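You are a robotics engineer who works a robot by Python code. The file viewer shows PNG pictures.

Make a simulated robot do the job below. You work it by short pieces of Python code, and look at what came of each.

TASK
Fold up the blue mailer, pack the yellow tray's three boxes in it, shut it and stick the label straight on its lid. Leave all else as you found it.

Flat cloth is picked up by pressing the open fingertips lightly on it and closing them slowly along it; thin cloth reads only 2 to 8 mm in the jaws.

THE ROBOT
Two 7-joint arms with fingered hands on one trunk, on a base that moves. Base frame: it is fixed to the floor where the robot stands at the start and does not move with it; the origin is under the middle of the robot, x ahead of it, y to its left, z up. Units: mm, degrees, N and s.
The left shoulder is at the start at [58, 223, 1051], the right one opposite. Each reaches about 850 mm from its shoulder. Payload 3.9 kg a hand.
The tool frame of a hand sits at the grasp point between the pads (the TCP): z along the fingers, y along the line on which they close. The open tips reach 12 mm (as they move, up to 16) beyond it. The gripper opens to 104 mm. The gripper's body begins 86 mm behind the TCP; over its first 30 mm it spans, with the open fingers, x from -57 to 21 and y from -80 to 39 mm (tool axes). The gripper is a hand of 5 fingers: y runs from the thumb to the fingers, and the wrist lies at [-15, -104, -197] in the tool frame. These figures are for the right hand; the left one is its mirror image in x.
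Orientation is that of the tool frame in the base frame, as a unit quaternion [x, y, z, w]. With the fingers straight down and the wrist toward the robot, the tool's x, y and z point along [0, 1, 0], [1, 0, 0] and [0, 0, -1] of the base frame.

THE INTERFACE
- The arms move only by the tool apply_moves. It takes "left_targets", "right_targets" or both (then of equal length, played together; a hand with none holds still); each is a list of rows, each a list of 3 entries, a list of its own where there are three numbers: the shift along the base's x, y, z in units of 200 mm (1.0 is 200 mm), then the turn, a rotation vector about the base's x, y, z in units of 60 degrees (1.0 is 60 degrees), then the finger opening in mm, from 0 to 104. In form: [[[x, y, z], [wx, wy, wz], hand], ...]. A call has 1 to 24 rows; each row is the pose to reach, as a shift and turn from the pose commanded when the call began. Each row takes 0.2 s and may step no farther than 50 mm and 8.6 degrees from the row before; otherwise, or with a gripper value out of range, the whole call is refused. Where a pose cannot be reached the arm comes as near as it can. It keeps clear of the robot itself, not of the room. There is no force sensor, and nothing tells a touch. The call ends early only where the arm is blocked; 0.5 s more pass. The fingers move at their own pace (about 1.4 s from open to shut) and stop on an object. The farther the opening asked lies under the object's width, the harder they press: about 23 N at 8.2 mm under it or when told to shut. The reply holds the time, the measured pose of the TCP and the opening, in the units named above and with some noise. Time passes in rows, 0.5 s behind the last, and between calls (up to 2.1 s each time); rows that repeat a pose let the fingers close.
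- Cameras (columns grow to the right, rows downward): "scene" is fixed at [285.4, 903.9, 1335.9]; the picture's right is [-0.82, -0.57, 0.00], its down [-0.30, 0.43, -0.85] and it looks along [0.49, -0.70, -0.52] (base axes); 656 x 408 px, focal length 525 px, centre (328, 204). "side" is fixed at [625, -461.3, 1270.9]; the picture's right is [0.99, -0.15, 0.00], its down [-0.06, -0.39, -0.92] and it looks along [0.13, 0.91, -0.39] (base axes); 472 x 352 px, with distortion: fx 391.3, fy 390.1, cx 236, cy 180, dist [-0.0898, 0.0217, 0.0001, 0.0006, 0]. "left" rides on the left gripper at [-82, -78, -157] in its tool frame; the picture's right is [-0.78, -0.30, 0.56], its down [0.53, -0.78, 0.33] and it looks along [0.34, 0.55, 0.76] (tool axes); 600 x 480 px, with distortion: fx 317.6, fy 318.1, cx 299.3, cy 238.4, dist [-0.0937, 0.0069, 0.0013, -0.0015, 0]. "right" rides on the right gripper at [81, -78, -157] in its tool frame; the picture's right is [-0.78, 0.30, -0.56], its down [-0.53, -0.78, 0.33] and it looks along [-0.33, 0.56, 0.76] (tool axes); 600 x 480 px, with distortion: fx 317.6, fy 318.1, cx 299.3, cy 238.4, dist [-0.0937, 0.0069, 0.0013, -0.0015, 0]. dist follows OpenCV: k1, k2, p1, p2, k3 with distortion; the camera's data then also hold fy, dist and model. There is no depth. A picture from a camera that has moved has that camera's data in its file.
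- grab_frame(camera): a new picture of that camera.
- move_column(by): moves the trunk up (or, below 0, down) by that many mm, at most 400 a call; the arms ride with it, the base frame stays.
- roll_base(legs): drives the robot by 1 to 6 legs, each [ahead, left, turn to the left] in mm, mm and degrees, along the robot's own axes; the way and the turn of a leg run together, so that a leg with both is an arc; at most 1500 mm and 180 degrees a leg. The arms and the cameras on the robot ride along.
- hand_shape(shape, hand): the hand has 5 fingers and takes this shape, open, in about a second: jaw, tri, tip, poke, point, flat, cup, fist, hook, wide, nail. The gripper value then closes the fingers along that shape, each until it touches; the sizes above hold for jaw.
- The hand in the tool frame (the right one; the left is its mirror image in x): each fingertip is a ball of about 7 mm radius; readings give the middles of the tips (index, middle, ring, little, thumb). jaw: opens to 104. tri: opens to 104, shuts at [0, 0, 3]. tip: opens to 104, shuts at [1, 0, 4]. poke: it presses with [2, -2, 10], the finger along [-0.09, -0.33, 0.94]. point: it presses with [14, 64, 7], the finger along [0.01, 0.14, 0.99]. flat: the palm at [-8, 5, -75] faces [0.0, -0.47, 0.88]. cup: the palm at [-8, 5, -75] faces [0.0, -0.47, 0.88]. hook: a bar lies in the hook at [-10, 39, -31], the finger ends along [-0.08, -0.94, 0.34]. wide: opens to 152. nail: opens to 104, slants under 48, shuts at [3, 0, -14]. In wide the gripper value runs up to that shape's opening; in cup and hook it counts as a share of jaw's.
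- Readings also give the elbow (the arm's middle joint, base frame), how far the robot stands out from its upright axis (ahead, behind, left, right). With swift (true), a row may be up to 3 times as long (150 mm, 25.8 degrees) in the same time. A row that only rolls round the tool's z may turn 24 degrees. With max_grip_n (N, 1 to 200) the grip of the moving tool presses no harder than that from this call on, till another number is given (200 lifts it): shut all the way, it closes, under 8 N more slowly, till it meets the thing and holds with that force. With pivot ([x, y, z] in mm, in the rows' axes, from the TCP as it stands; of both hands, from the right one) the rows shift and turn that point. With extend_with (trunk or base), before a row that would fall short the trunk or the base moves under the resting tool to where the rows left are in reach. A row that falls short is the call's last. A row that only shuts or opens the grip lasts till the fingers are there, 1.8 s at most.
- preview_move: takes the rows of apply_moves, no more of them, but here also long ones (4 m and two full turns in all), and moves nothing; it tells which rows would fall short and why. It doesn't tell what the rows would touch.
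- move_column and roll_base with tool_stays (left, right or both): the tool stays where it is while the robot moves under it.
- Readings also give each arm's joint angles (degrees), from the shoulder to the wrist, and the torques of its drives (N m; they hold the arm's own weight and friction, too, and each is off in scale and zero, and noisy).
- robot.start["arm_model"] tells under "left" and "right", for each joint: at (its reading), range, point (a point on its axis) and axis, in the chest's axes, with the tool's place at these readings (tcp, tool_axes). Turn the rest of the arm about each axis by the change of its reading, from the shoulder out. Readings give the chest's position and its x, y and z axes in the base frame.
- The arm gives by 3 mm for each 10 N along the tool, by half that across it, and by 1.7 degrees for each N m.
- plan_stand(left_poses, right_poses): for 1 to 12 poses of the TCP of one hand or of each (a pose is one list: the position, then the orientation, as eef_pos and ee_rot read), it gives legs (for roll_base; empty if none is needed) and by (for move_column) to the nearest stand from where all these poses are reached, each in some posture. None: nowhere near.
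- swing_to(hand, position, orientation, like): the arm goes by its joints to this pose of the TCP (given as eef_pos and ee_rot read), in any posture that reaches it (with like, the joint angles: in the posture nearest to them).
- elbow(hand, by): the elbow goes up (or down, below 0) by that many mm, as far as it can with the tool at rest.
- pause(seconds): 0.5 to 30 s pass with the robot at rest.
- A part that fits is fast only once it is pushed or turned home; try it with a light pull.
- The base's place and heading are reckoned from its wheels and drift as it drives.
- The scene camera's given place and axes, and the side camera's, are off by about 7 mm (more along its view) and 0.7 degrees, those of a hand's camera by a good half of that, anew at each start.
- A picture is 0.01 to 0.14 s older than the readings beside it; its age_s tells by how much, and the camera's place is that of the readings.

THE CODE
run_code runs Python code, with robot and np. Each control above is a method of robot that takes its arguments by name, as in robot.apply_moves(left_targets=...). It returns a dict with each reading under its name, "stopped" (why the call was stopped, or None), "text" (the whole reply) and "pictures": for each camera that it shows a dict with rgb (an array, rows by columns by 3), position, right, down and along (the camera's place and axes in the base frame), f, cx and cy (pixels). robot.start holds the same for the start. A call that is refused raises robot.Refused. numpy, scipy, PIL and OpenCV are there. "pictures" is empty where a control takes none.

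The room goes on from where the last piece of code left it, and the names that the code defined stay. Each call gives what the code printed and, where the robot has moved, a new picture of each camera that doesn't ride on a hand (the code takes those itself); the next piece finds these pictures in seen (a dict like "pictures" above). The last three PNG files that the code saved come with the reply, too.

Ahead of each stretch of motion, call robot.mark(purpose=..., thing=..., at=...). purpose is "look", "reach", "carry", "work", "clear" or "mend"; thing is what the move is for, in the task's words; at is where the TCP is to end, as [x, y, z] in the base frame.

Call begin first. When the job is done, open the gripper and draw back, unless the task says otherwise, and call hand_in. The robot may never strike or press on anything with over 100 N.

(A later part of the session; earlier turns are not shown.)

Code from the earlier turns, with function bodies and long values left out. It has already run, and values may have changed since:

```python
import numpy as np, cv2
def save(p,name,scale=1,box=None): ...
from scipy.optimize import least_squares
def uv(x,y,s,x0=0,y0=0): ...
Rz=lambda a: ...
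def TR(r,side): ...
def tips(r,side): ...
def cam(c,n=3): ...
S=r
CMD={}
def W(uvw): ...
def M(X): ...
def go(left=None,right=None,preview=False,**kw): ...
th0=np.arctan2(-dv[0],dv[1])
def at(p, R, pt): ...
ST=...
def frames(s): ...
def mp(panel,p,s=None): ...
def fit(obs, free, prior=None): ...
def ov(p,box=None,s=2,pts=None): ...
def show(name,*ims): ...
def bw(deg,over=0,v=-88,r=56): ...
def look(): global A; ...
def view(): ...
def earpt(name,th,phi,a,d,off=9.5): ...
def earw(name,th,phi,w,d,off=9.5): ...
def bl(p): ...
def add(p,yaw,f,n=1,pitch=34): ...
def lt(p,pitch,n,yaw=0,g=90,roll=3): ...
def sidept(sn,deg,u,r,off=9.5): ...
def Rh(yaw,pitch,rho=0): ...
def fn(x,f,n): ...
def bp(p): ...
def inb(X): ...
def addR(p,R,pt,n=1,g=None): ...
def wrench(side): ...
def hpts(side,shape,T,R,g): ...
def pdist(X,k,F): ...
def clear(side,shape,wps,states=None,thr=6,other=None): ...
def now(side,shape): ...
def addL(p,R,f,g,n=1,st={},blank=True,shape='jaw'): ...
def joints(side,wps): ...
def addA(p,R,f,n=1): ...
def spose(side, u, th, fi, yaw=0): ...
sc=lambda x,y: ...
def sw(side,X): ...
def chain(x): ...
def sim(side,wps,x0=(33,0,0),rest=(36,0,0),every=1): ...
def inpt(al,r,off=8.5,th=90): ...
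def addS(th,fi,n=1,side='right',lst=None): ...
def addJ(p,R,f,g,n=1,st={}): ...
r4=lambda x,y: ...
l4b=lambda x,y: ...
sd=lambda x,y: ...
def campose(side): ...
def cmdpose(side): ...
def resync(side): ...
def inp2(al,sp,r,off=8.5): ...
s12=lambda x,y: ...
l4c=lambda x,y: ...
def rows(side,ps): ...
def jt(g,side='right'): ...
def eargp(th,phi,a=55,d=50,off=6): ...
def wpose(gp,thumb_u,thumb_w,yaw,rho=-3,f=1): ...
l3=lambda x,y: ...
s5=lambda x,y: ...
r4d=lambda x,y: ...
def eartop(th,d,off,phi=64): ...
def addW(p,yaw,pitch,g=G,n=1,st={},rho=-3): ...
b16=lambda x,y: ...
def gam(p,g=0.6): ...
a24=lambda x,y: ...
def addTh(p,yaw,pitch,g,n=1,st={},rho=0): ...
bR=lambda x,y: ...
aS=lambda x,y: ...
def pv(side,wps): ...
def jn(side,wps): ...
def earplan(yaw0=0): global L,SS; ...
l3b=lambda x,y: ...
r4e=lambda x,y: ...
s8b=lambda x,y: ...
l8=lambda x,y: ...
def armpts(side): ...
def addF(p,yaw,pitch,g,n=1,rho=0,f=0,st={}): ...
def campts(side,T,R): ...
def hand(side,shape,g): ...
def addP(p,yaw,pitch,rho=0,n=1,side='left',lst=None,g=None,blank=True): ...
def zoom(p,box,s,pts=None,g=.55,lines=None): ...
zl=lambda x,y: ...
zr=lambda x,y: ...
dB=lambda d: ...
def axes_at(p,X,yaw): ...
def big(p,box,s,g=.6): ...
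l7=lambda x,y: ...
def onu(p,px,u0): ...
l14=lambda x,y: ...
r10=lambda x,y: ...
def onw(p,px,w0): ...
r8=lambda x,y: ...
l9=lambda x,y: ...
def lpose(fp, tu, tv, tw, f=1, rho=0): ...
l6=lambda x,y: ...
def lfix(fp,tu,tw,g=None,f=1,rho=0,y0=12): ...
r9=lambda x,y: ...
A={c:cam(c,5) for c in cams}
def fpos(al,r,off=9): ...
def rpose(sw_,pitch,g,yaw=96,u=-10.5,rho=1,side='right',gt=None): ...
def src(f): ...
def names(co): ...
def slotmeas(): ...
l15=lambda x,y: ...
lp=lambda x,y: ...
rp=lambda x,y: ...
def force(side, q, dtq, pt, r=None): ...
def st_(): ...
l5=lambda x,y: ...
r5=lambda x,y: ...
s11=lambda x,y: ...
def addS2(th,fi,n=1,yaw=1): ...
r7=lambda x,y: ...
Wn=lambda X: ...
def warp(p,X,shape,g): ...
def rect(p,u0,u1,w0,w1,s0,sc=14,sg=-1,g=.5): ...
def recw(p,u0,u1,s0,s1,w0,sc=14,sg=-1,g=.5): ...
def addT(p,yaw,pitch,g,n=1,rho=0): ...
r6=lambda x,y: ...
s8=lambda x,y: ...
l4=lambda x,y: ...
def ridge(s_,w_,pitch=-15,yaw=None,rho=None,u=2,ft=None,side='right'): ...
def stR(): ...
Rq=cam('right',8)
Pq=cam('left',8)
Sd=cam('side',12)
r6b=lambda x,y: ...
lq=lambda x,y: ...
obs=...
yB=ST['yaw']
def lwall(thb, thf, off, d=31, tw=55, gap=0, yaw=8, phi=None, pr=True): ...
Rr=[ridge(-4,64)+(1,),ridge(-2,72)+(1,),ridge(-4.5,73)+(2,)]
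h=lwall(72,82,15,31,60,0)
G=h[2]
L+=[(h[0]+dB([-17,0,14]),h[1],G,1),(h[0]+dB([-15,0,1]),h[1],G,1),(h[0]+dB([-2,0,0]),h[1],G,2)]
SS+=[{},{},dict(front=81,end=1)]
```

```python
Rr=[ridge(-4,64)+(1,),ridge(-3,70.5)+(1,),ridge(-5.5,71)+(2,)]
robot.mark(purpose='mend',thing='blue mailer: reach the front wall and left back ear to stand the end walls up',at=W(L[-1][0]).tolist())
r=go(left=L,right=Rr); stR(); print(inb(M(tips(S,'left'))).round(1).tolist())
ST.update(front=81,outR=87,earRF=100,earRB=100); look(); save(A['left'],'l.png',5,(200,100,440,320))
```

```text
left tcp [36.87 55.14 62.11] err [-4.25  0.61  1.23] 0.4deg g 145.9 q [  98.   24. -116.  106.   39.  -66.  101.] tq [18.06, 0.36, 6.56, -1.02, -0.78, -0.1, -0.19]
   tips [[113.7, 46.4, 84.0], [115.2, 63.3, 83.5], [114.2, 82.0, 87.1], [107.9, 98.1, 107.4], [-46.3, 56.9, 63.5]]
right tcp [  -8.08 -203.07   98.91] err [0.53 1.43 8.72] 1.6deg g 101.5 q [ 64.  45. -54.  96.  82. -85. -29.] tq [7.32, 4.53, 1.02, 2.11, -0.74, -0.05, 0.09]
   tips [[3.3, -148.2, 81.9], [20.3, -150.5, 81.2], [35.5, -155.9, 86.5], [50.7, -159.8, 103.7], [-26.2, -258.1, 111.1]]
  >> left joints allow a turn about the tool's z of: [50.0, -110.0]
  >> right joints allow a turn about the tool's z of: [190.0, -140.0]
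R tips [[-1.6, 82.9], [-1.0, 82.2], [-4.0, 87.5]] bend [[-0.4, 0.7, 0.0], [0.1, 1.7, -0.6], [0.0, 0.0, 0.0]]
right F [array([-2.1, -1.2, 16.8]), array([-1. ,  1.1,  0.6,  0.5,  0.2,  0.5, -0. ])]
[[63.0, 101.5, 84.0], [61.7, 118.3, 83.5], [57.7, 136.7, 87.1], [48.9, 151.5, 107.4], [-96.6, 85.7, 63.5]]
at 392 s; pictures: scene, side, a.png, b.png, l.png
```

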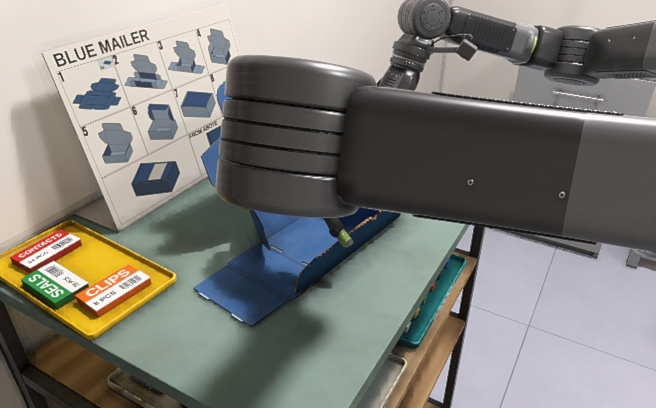

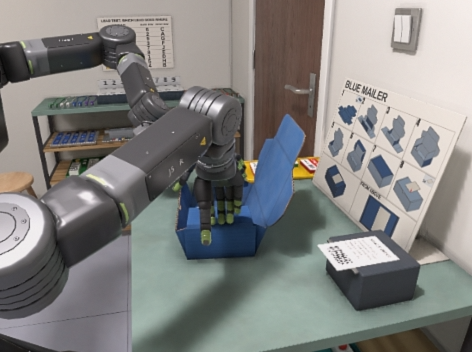

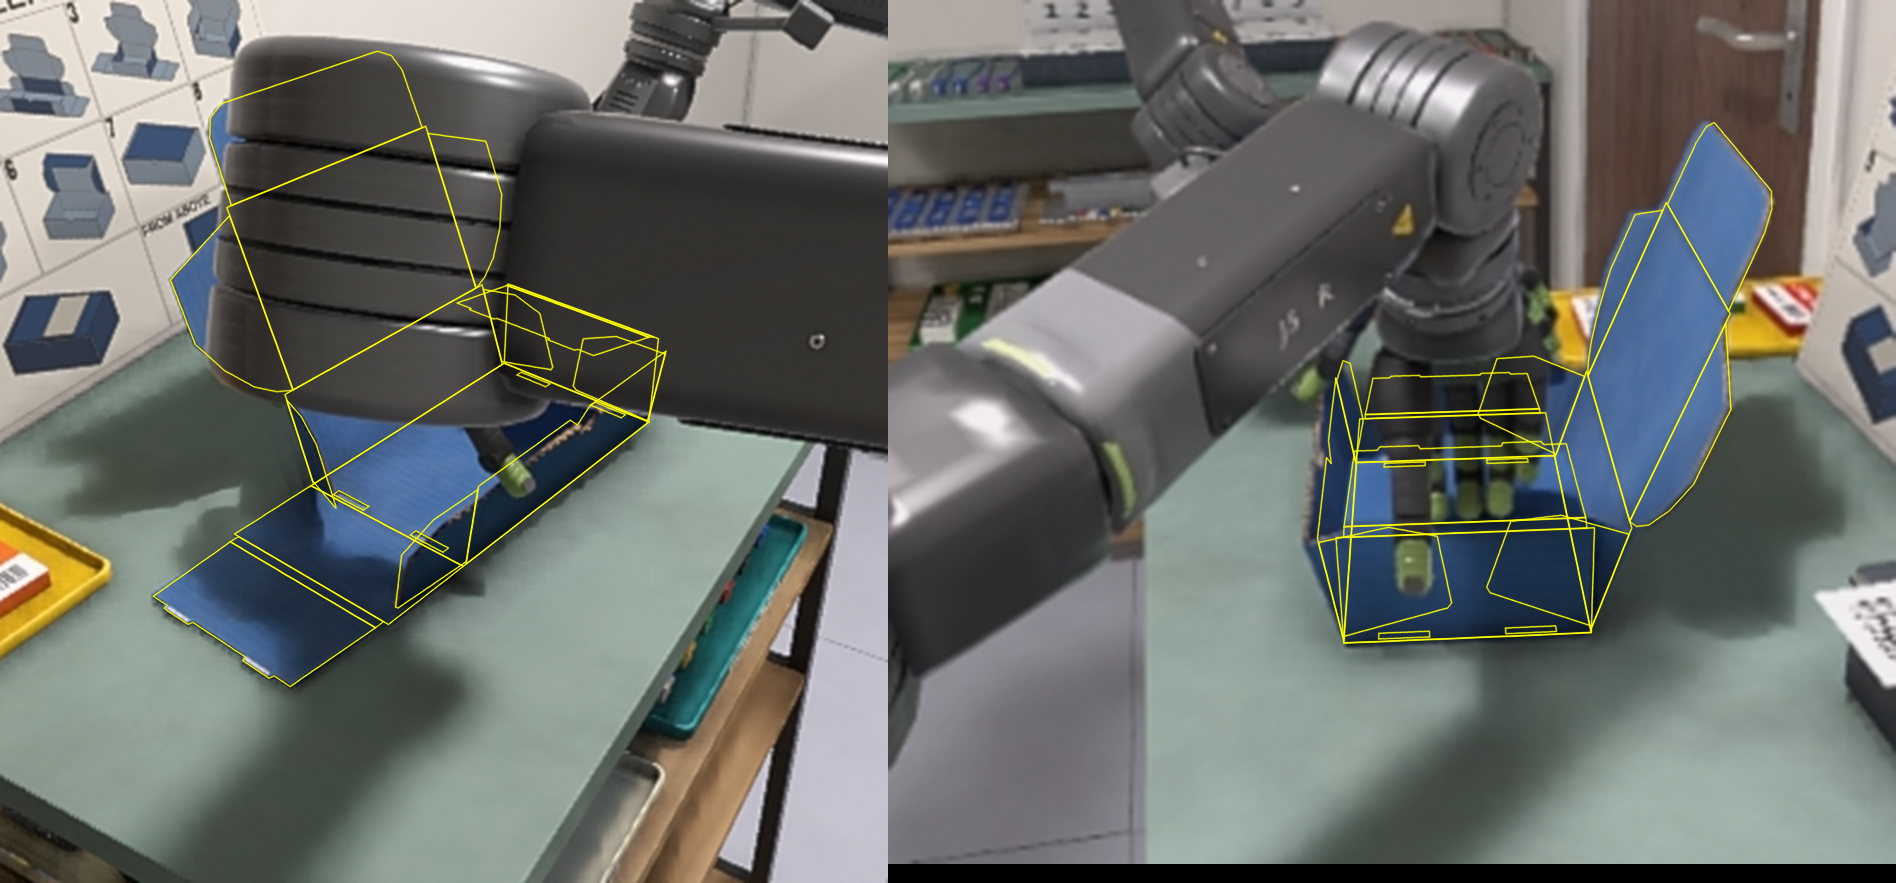

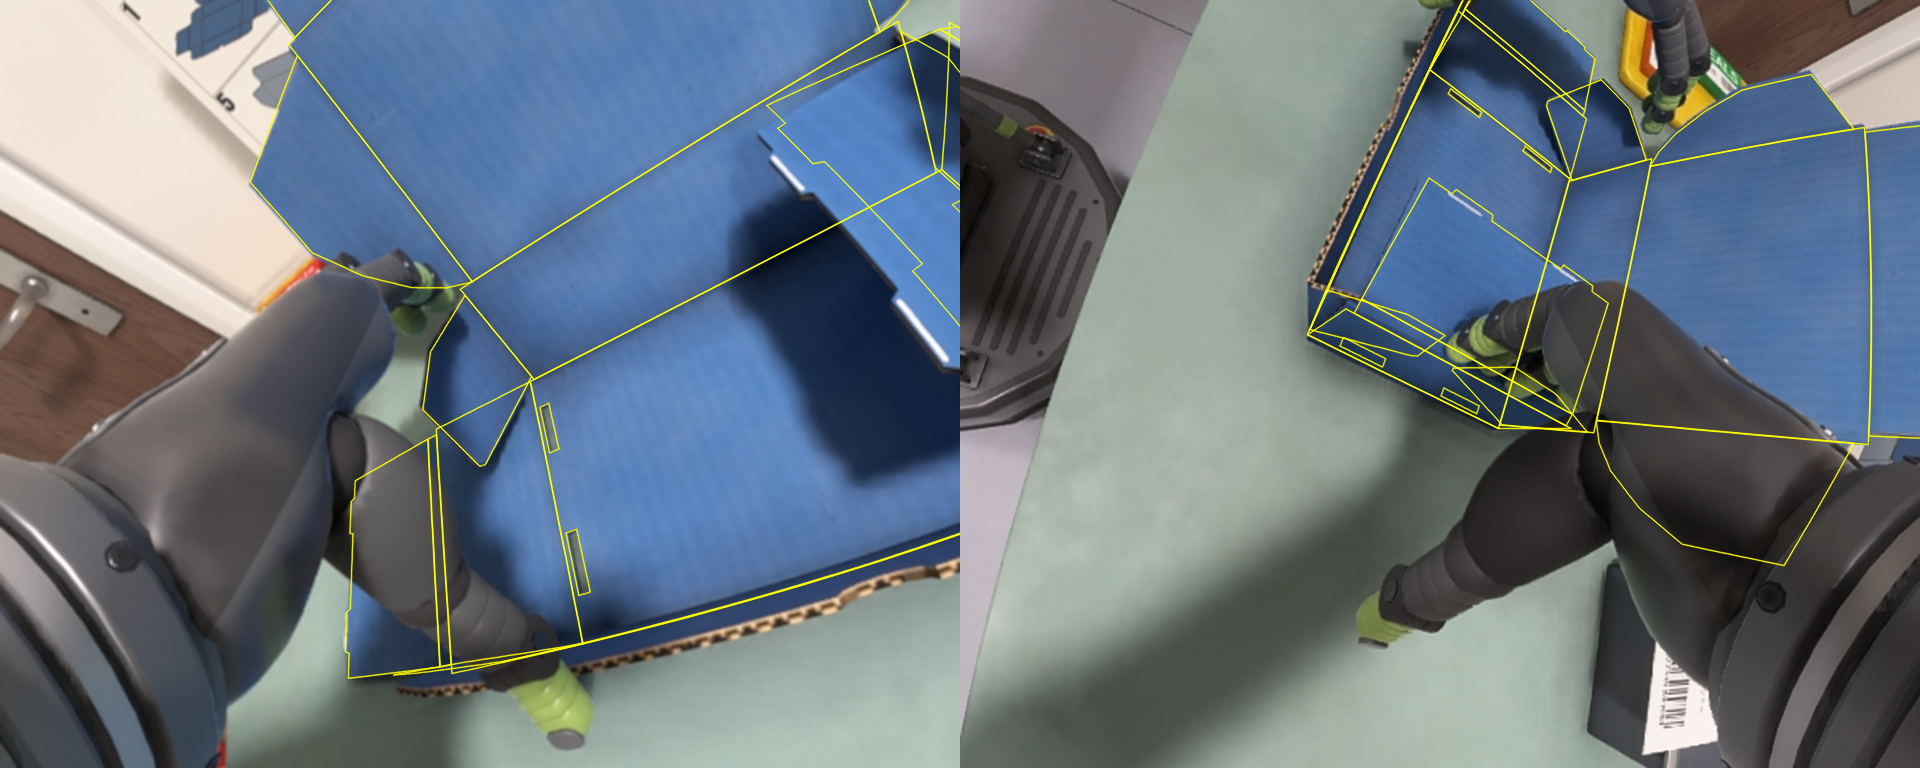

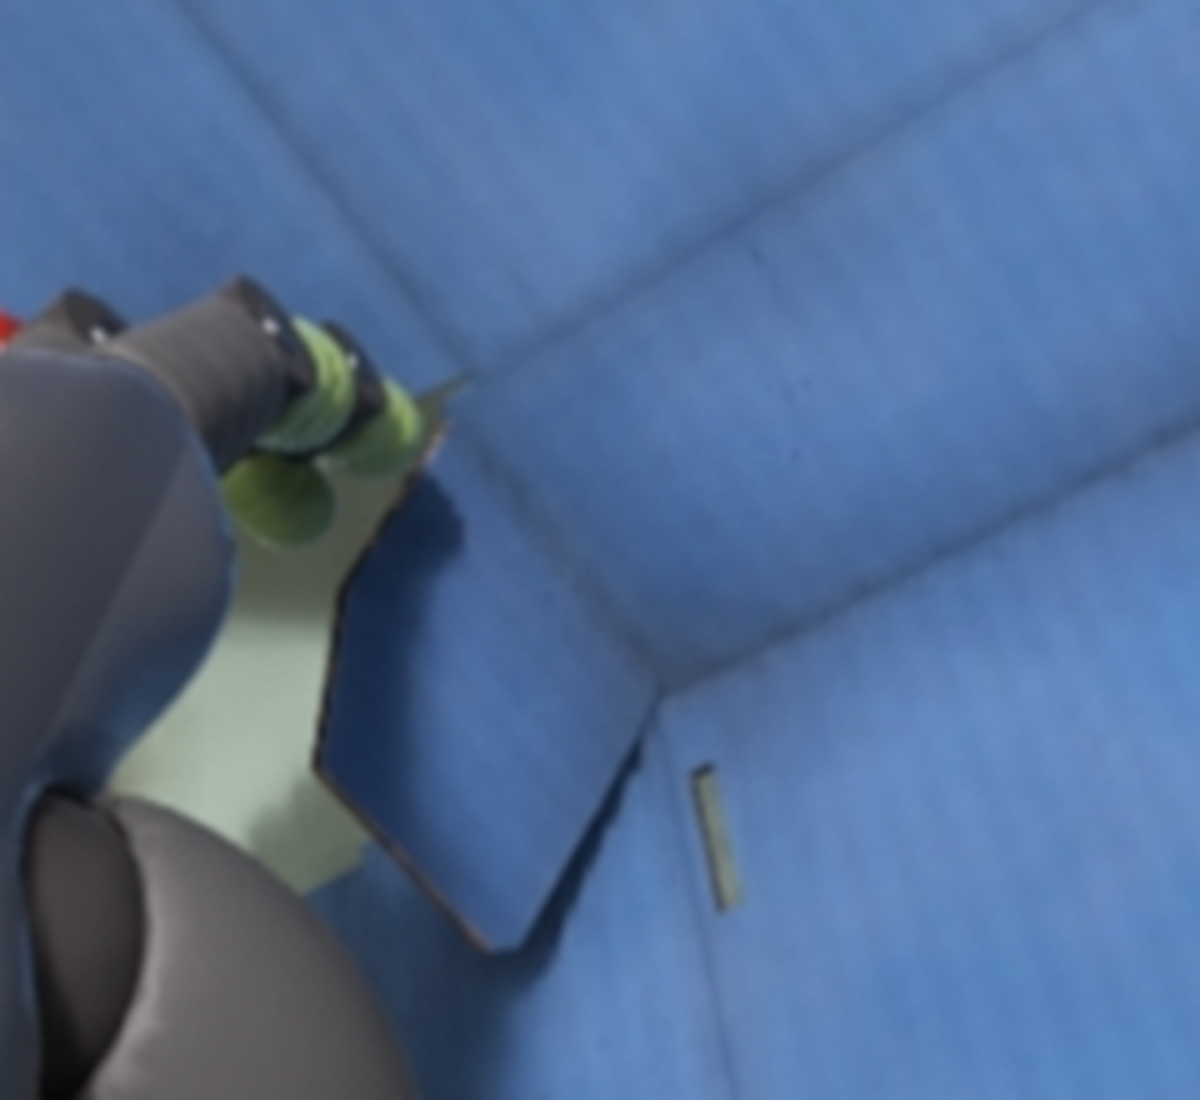

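```python
ST.update(front=75)
h1=lwall(72,79,4,31,55); h1=(h1[0],h1[1],G)
L=[h1+(2,),(None,None,None,1),lwall(78,82,3,31,53)+(2,),lwall(84,85.5,2,31,51)+(2,),lwall(88,88.5,2,31,49)+(2,)]
Rr=[(None,None,None,1),ridge(-3,77)+(2,),(None,None,None,2),ridge(-3,75.5)+(4,)]
robot.mark(purpose='work',thing='blue mailer: hold the front and back walls upright',at=W(L[-1][0]).tolist())
r=go(left=L,right=Rr); stR(); print(inb(M(tips(S,'left'))).round(1).tolist())
ST.update(front=88,back=88,outR=87,earRF=88,earRB=88,spR=75,inR=40,lid=-1); look(); save(A['left'],'l.png',5,(200,100,440,320))
```

```text
g 148.0 pitch 6.3 [[64.4, 101.7, 72.4], [62.5, 119.5, 71.0], [60.2, 134.0, 74.0], [-95.4, 86.7, 55.0]] [0. 0.]
g 135.0 pitch 6.9 [[56.9, 102.0, 70.3], [54.9, 119.5, 69.1], [52.7, 134.7, 72.4], [-90.5, 88.3, 53.0]] [-0.  0.]
g 122.5 pitch 7.2 [[49.7, 102.2, 67.5], [47.7, 119.5, 66.4], [45.6, 135.4, 70.0], [-85.7, 89.9, 51.0]] [ 0. -0.]
g 113.4 pitch 7.9 [[45.2, 102.4, 65.8], [43.1, 119.5, 64.8], [41.0, 135.9, 68.6], [-81.3, 91.0, 49.0]] [-0.  0.]
left tcp [31.98 58.97 59.21] err [-1.69  1.08  1.08] 0.4deg g 134.7 q [  98.   25. -117.  107.   38.  -66.  102.] tq [17.52, -0.07, 6.76, -0.54, -0.6, -0.01, -0.1]
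   tips [[100.6, 51.0, 75.1], [104.4, 68.4, 76.1], [101.3, 83.6, 74.8], [94.9, 100.3, 93.4], [-38.1, 60.8, 55.1]]
right tcp [  -8.06 -201.77  100.31] err [0.13 0.27 5.62] 0.7deg g 101.2 q [ 64.  44. -54.  96.  81. -86. -29.] tq [11.1, 3.28, 3.54, 2.53, -0.17, 0.26, 0.16]
   tips [[3.3, -147.2, 82.5], [19.3, -151.3, 81.6], [35.5, -154.9, 87.0], [50.9, -158.6, 104.1], [-26.2, -256.6, 113.3]]
  >> left joints allow a turn about the tool's z of: [50.0, -110.0]
  >> right joints allow a turn about the tool's z of: [190.0, -140.0]
R tips [[-0.6, 83.5], [-2.0, 82.6], [-2.9, 88.0]] bend [[-0.4, 0.7, 0.0], [0.5, -0.3, 0.0], [0.0, 0.0, 0.0]]
right F [array([-1.3, -1.4,  9.5]), array([-0.5,  0.3,  0.5, -0.2,  0.2,  0.1,  0. ])]
[[49.3, 103.8, 75.1], [50.3, 121.6, 76.1], [44.7, 136.1, 74.8], [35.7, 151.5, 93.4], [-89.1, 90.9, 55.1]]
at 395 s; pictures: scene, side, a.png, b.png, l.png
```

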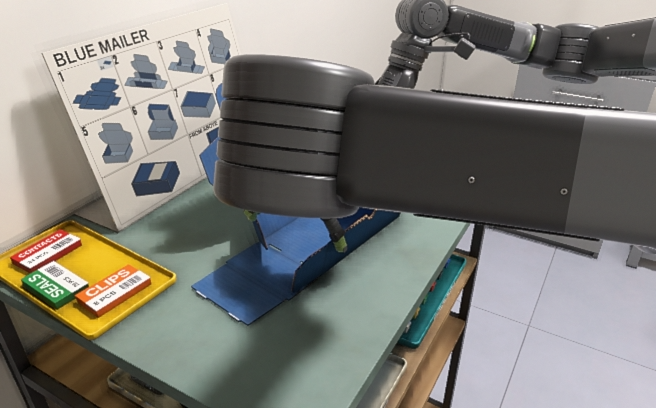

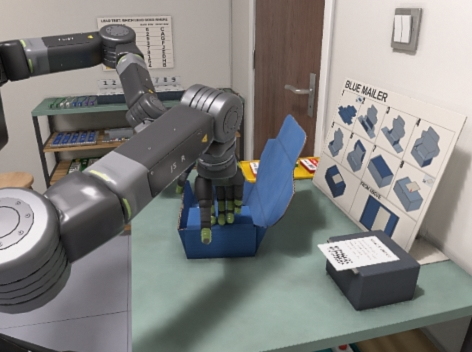

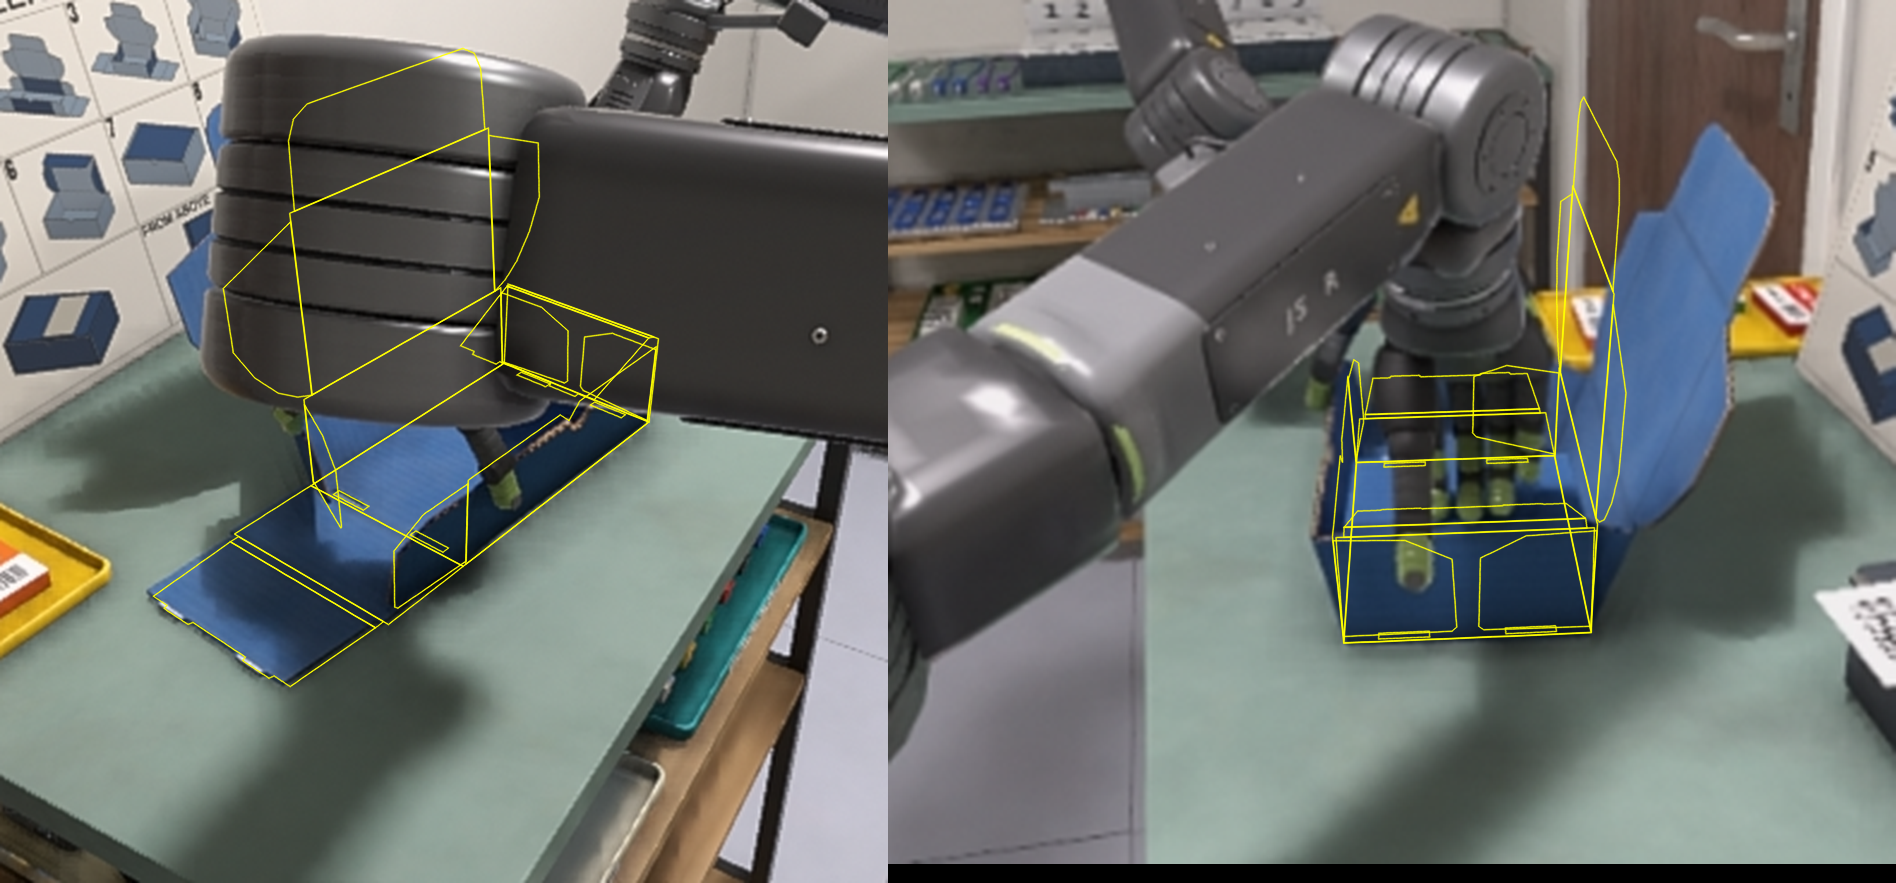

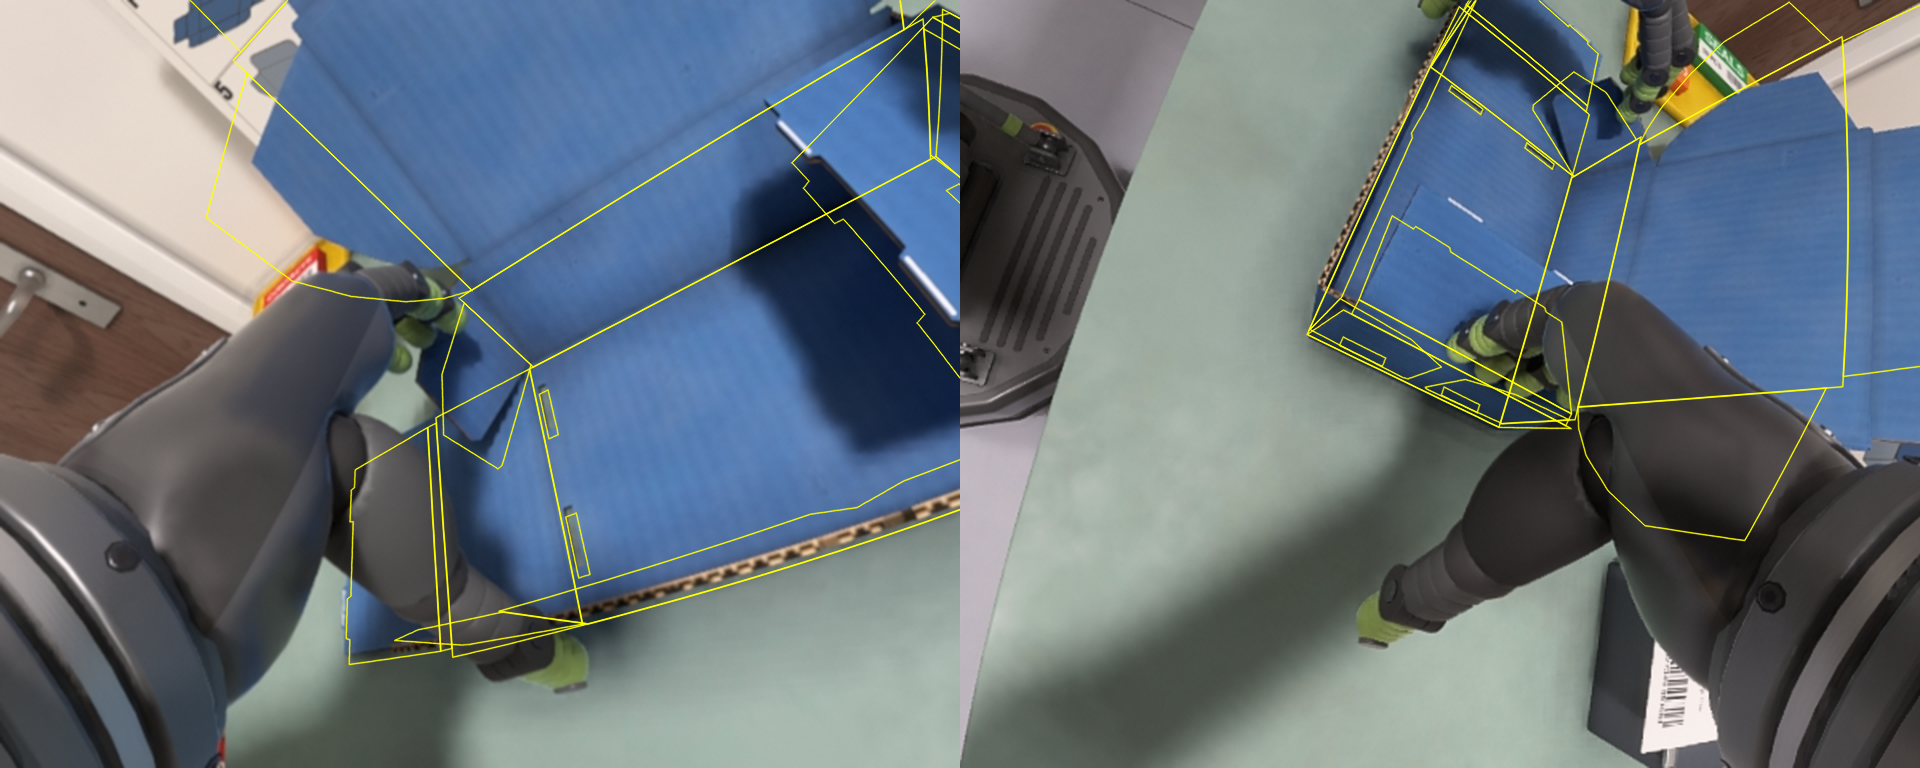

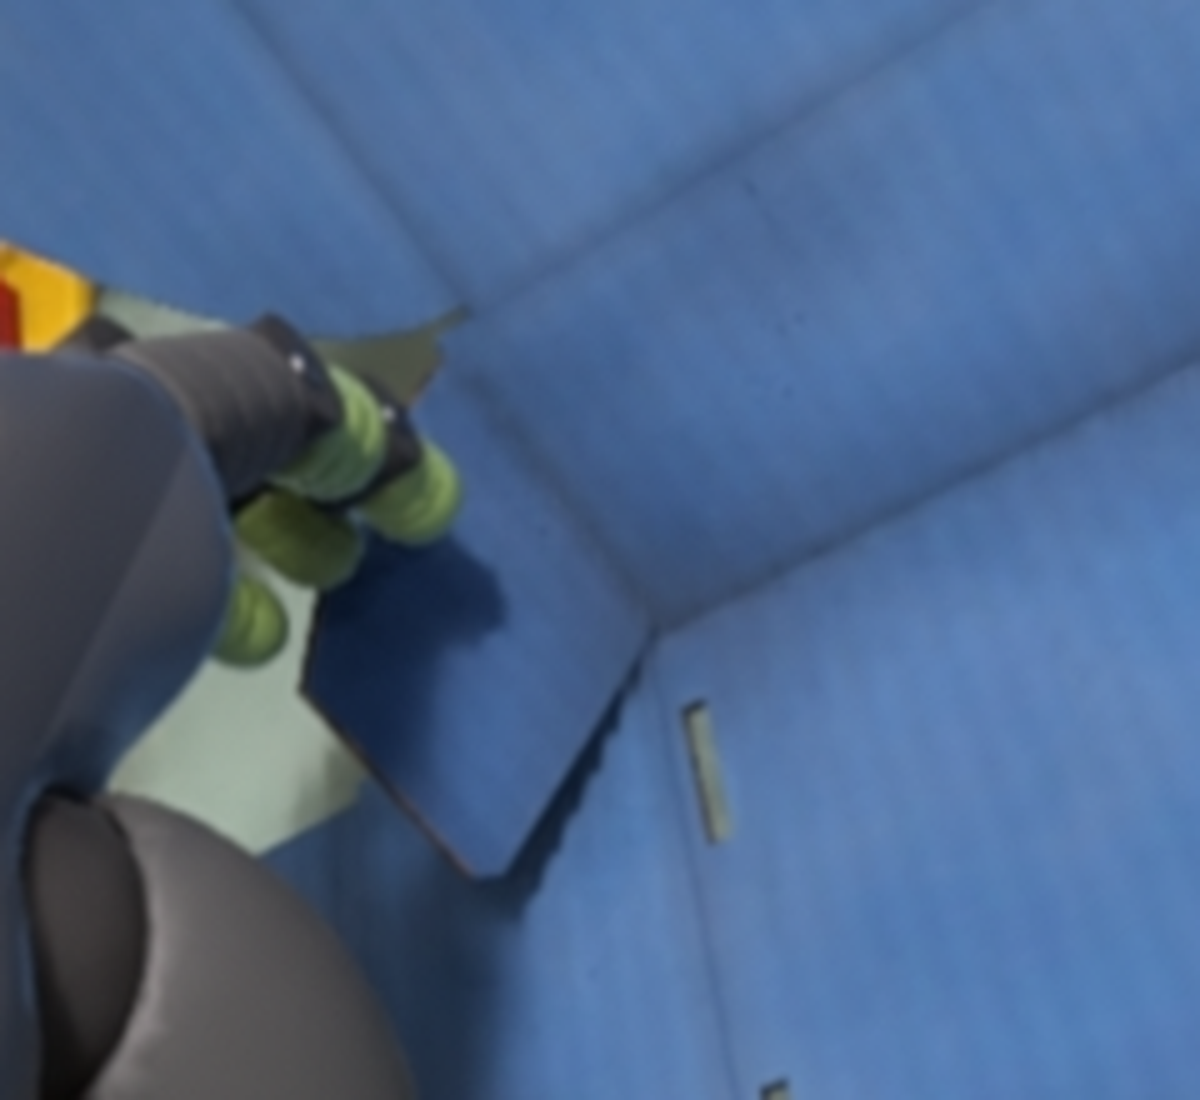

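```python
P=A['left']; Sc=A['scene']; Sd=A['side']; Rc=A['right']; ST.update(front=80,back=72,lid=-4,inR=20)
obs=[(P,l5(440,345),'earLB',(131.5,104.5,-1)),(P,l5(300,688),'earLB',(116.5,166.7,-1)),(P,l5(478,878),'earLB',(73,166.7,-1)),
(P,l5(655,632),'base',(67,106)),(P,l5(693,705),'base',(49,102)),(P,l5(718,840),'base',(21,102)),(P,l5(775,1082),'base',(-21,102)),(P,l5(467,313),'back',(135.5,97)),(P,b16(252,160),'dustL',(236,155.3)),(P,b16(940,500),'front',(-134,11,-1)),
(Rc,bR(1309,337),'outR',(-68,-107,-2)),(Rc,bR(1320,290),'front',(-134,-104.5,-1)),(Sc,a24(146,596),'inL',(60,248)),(Sc,a24(283,683),'inL',(-60,248)),(Sd,aS(1343,645),'outR',(-68,-107,-2)),(Sd,aS(1312,540),'front',(-134,-104.5,-1)),(Rc,bR(1420,186),'inR',(-60,-248,-1)),(P,b16(765,103),'inR',(60,-248,-1)),(Rc,bR(1449,199),'inR',(-46,-251,-1))]
fit(obs,['u','v','yaw','front','back','earLB','lid','inR','outR']); yB=ST['yaw']
X=inb(M(tips(S,'left'))); print(X.round(1).tolist()); stR()
def tgap(T,R,g,thf):
    F=frames(dict(ST,front=thf)); P_,r_,n_=hpts('left','jaw',T,R,g); k=np.array([n[0]=='t' for n in n_])
    Y=(P_[k]-F['front'][:3,3])@F['front'][:3,:3]; e=np.maximum(0,-134-Y[:,0]); return (np.where(e>0,np.hypot(e,Y[:,2]+1)*np.where((Y[:,2]<-1)|(e>6),1,-1),-(Y[:,2]+1))-r_[k]-1.5).min()
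Tl,Rl=TR(S,'left'); print(S['left_fingertips'],jt(134.7,'left').round(1).tolist())
t_=np.array(S['left_fingertips'])[4]; print('gap',tgap(M(Tl+Rl@(t_-jt(134.7,'left')[4])),Rl,134.7,ST['front']))
print([eartop(ST['back'],d,7,ST['earLB']).round(1) for d in (24,30,38,44)])
```

```text
{'u': 38.0, 'v': -44.5, 'yaw': -9.8, 'front': 80.3, 'back': 69.4, 'earLB': 60.3, 'lid': 1.0, 'inR': 15.4, 'outR': 86.5} res [[3.0, 2.0], [0.6, 0.3], [-0.5, -0.4], [1.3, 0.5], [1.0, -0.1], [2.0, 0.4], [0.9, 0.2], [2.7, -0.4], [0.8, 1.7], [-73.6, 24.9], [0.0, 1.4], [3.4, -0.5], [1.2, -2.0], [0.2, -0.5], [1.2, -0.1], [1.7, -0.4], [2.4, 1.2], [0.2, 0.5], [0.7, 0.0]]
[[45.3, 104.8, 75.1], [46.1, 122.6, 76.1], [40.5, 137.0, 74.8], [31.3, 152.4, 93.4], [-93.0, 90.8, 55.1]]
R tips [[-0.1, 83.5], [-1.4, 82.6], [-2.2, 88.0]] bend [[-0.4, 0.7, 0.0], [0.5, -0.3, 0.0], [0.0, 0.0, 0.0]]
right F [array([-1.3, -1.4,  9.5]), array([-0.5,  0.3,  0.5, -0.2,  0.2,  0.1,  0. ])]
[[-6.4, 70.3, -6.4], [11.1, 73.8, -7.1], [26.2, 70.2, -6.3], [42.6, 66.0, -25.8], [0.1, -70.0, -5.4]] [[-6.3, 72.9, -5.8], [11.3, 73.3, -4.6], [26.7, 73.6, -7.8], [44.0, 68.9, -27.5], [0.7, -75.6, -6.4]]
gap 1.1386999525032753
[array([ 73.3, 117.3,  72. ]), array([ 68.3, 120.2,  73.5]), array([ 61.6, 124.2,  75.6]), array([ 56.7, 127.2,  77.1])]
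at 395 s; pictures: none, as the robot has not moved
```

```python
obs2=[o for i,o in enumerate(obs) if i!=9]
fit(obs2,['u','v','yaw','front','back','earLB','lid','inR','outR']); yB=ST['yaw']
X=inb(M(tips(S,'left'))); print(X.round(1).tolist()); stR()
print('gap',tgap(M(Tl+Rl@(t_-jt(134.7,'left')[4])),Rl,134.7,ST['front']))
TH_OFF=t_-jt(134.7,'left')[4]; print(TH_OFF)
def lw2(thb,thf,off,d=28,tw=52,g=135,gap=0,y0=10):
    fp=eartop(thb,d,off,ST['earLB'])
    def mk(x):
        R=Rh(yB+x[0],x[1]); t=jt(g,'left'); T=at(bp(fp),R,t[1]); return T,R,inb(T+t@(Rz(th0).T@R).T)
    def f(x):
        T,R,X=mk(x); return [tgap(T,R,g,thf)-gap,X[4,2]-tw]
    x=least_squares(f,[y0,6],bounds=([4,-20],[50,40]),diff_step=1e-3).x; T,R,X=mk(x)
    print('yaw %.1f pitch %.1f'%tuple(x),X[[0,1,2,4]].round(1).tolist(),np.round(f(x),1)); return T,R,g
for a in [(70,86,13,30,58,135,0,6),(70,86,3,30,52),(78,87,1,30,48,135,0,18),(84,88,0,30,46,135,0,26),(88.5,88.5,0,30,44,135,0,32)]: lw2(*a)
show('c.png',ov(P,(200,130,420,460),s=3),ov(Rc,(190,90,420,300),s=4))
```

```text
{'u': 38.3, 'v': -43.6, 'yaw': -9.9, 'front': 78.3, 'back': 69.3, 'earLB': 61.5, 'lid': 0.8, 'inR': 16.2, 'outR': 85.8} res [[2.2, 2.3], [0.6, 0.1], [-0.5, -0.4], [0.5, 0.7], [0.1, 0.1], [1.0, 0.6], [-0.3, 0.4], [1.9, -0.1], [0.8, 1.8], [0.3, 0.3], [0.6, -3.3], [0.6, -1.8], [-0.6, -0.3], [1.1, -0.4], [0.4, -0.5], [2.5, 1.0], [0.4, 0.6], [0.7, -0.1]]
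[[45.1, 103.9, 75.1], [45.8, 121.7, 76.1], [40.2, 136.2, 74.8], [31.0, 151.5, 93.4], [-93.2, 89.7, 55.1]]
R tips [[-1.1, 83.5], [-2.4, 82.6], [-3.1, 88.0]] bend [[-0.4, 0.7, 0.0], [0.5, -0.3, 0.0], [0.0, 0.0, 0.0]]
right F [array([-1.3, -1.4,  9.5]), array([-0.5,  0.3,  0.5, -0.2,  0.2,  0.1,  0. ])]
gap -0.7650849999040759
[-0.56  5.58  0.96]
yaw 4.0 pitch 8.8 [[70.0, 102.1, 80.5], [69.3, 119.7, 79.3], [68.1, 135.0, 82.5], [-77.2, 98.8, 58.2]] [-6.7  0.2]
yaw 4.0 pitch 7.6 [[66.6, 102.1, 71.1], [65.9, 119.7, 69.9], [64.7, 135.1, 73.1], [-81.1, 98.8, 51.9]] [-4.6 -0.1]
yaw 13.0 pitch 8.0 [[59.2, 102.4, 68.1], [55.8, 119.7, 66.9], [52.2, 134.7, 70.2], [-86.0, 76.2, 48.0]] [-0. -0.]
yaw 21.3 pitch 7.7 [[54.7, 103.1, 65.5], [48.7, 119.7, 64.3], [43.0, 134.0, 67.6], [-85.3, 56.1, 46.0]] [0. 0.]
yaw 25.4 pitch 7.8 [[50.9, 103.6, 63.8], [43.7, 119.7, 62.6], [37.0, 133.6, 65.9], [-85.3, 46.6, 44.0]] [-0.  0.]
at 395 s; pictures: c.png
```

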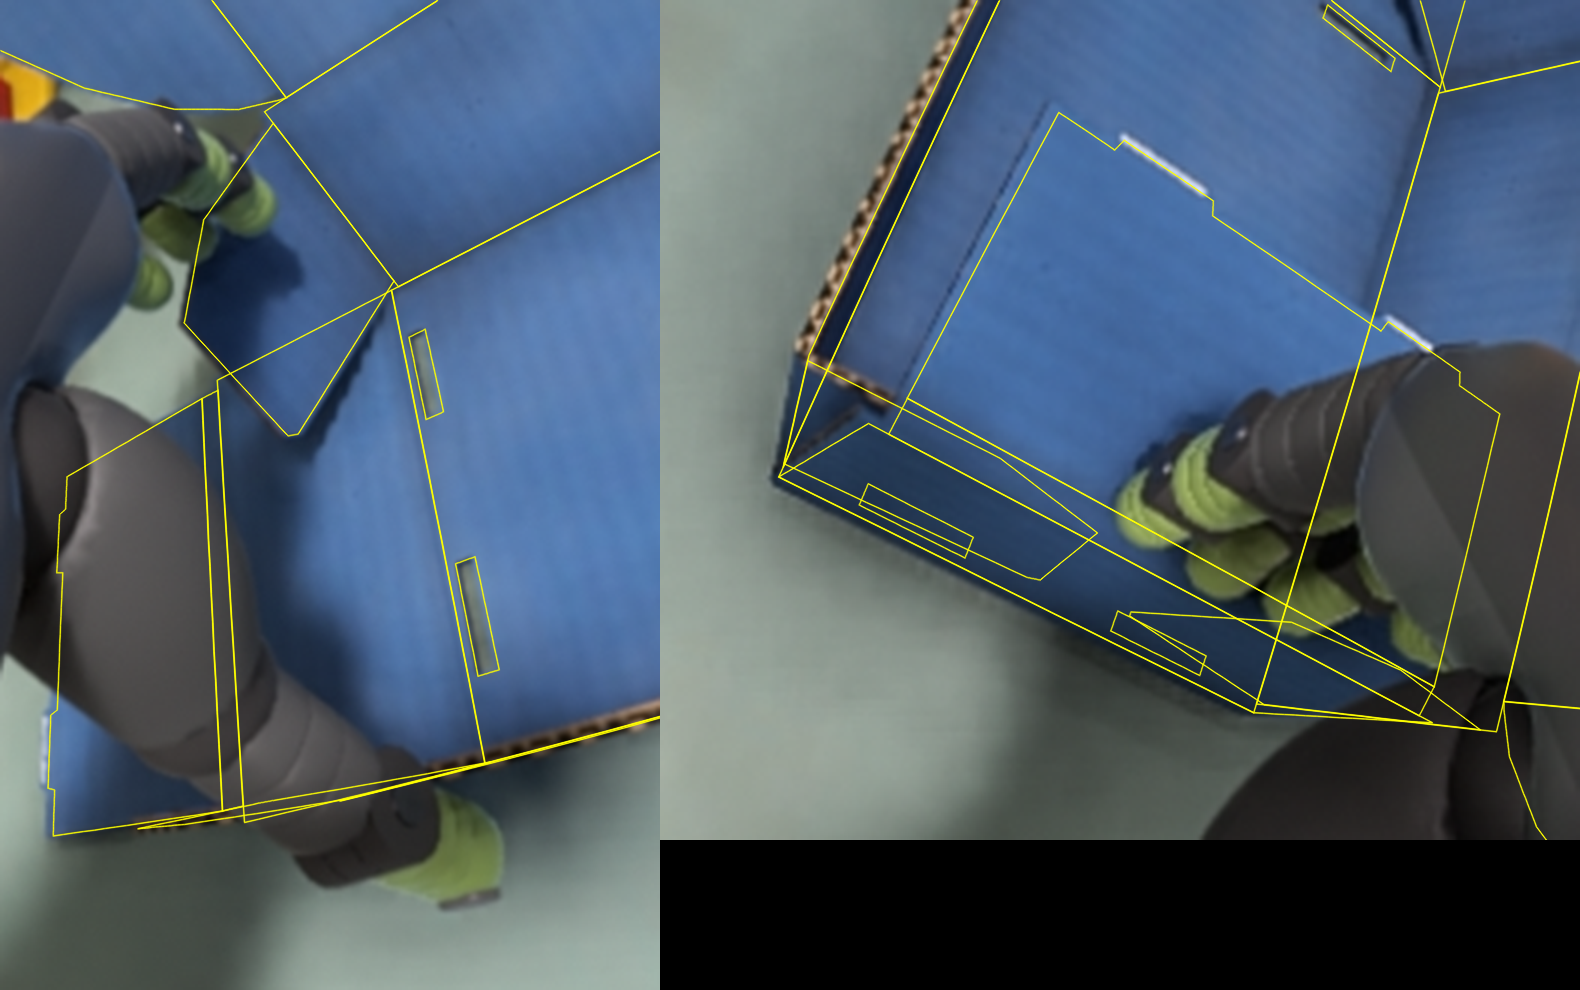

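```python
G=143
h=lw2(69.5,80,13,30,59,G,0,6)
Tl=M(CMD['left'][0])
L=[(None,None,None,1),(Tl+dB([2,0,9]),None,G,2),(None,None,None,1),h+(3,)]
Rr=[ridge(-19,75)+(2,),ridge(-34,69)+(2,)]
robot.mark(purpose='mend',thing='blue mailer: free the right ears and re-seat the finger on the left back ear',at=W(L[-1][0]).tolist())
r=go(left=L,right=Rr); stR(); print(inb(M(tips(S,'left'))).round(1).tolist())
ST.update(front=80,outR=60,earRF=76,earRB=76,spR=50,inR=45); look(); save(A['left'],'l.png',5,(200,100,440,320))
```

```text
yaw 4.0 pitch 6.6 [[70.7, 101.9, 80.5], [70.0, 119.7, 79.2], [68.8, 134.6, 82.3], [-85.0, 98.3, 62.9]] [-4.7  3.9]
left tcp [49.67 58.06 62.61] err [-1.76 -0.7   0.3 ] 0.4deg g 144.3 q [  98.   26. -116.  103.   41.  -59.   94.] tq [17.58, -0.15, 6.81, -1.01, -0.59, 0.1, -0.23]
   tips [[124.0, 44.7, 82.6], [127.7, 61.5, 80.1], [129.0, 77.0, 84.4], [123.7, 96.5, 104.4], [-29.9, 66.3, 64.9]]
right tcp [ -11.23 -231.81   87.51] err [ 0.59  0.56 -0.68] 0.5deg g 101.5 q [ 62.  48. -54.  96.  82. -85. -32.] tq [13.94, 4.96, 6.22, 4.25, 0.25, 0.6, 0.2]
   tips [[0.3, -177.6, 68.8], [16.7, -182.2, 68.7], [32.5, -185.5, 73.0], [48.1, -189.1, 90.0], [-29.7, -286.3, 101.5]]
  >> left joints allow a turn about the tool's z of: [40.0, -130.0]
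  >> right joints allow a turn about the tool's z of: [190.0, -140.0]
R tips [[-31.5, 69.8], [-33.2, 69.7], [-33.7, 74.0]] bend [[-0.4, 0.7, 0.0], [0.0, -0.7, -0.8], [0.0, 0.0, 0.0]]
right F [array([0.5, 1.2, 1.3]), array([-1. ,  1.1,  0.5,  0.8,  0.2,  0.5,  0.1])]
[[69.2, 101.8, 82.6], [70.0, 119.0, 80.1], [68.5, 134.5, 84.4], [60.0, 152.8, 104.4], [-86.1, 96.5, 64.9]]
at 396 s; pictures: scene, side, a.png, b.png, l.png
```

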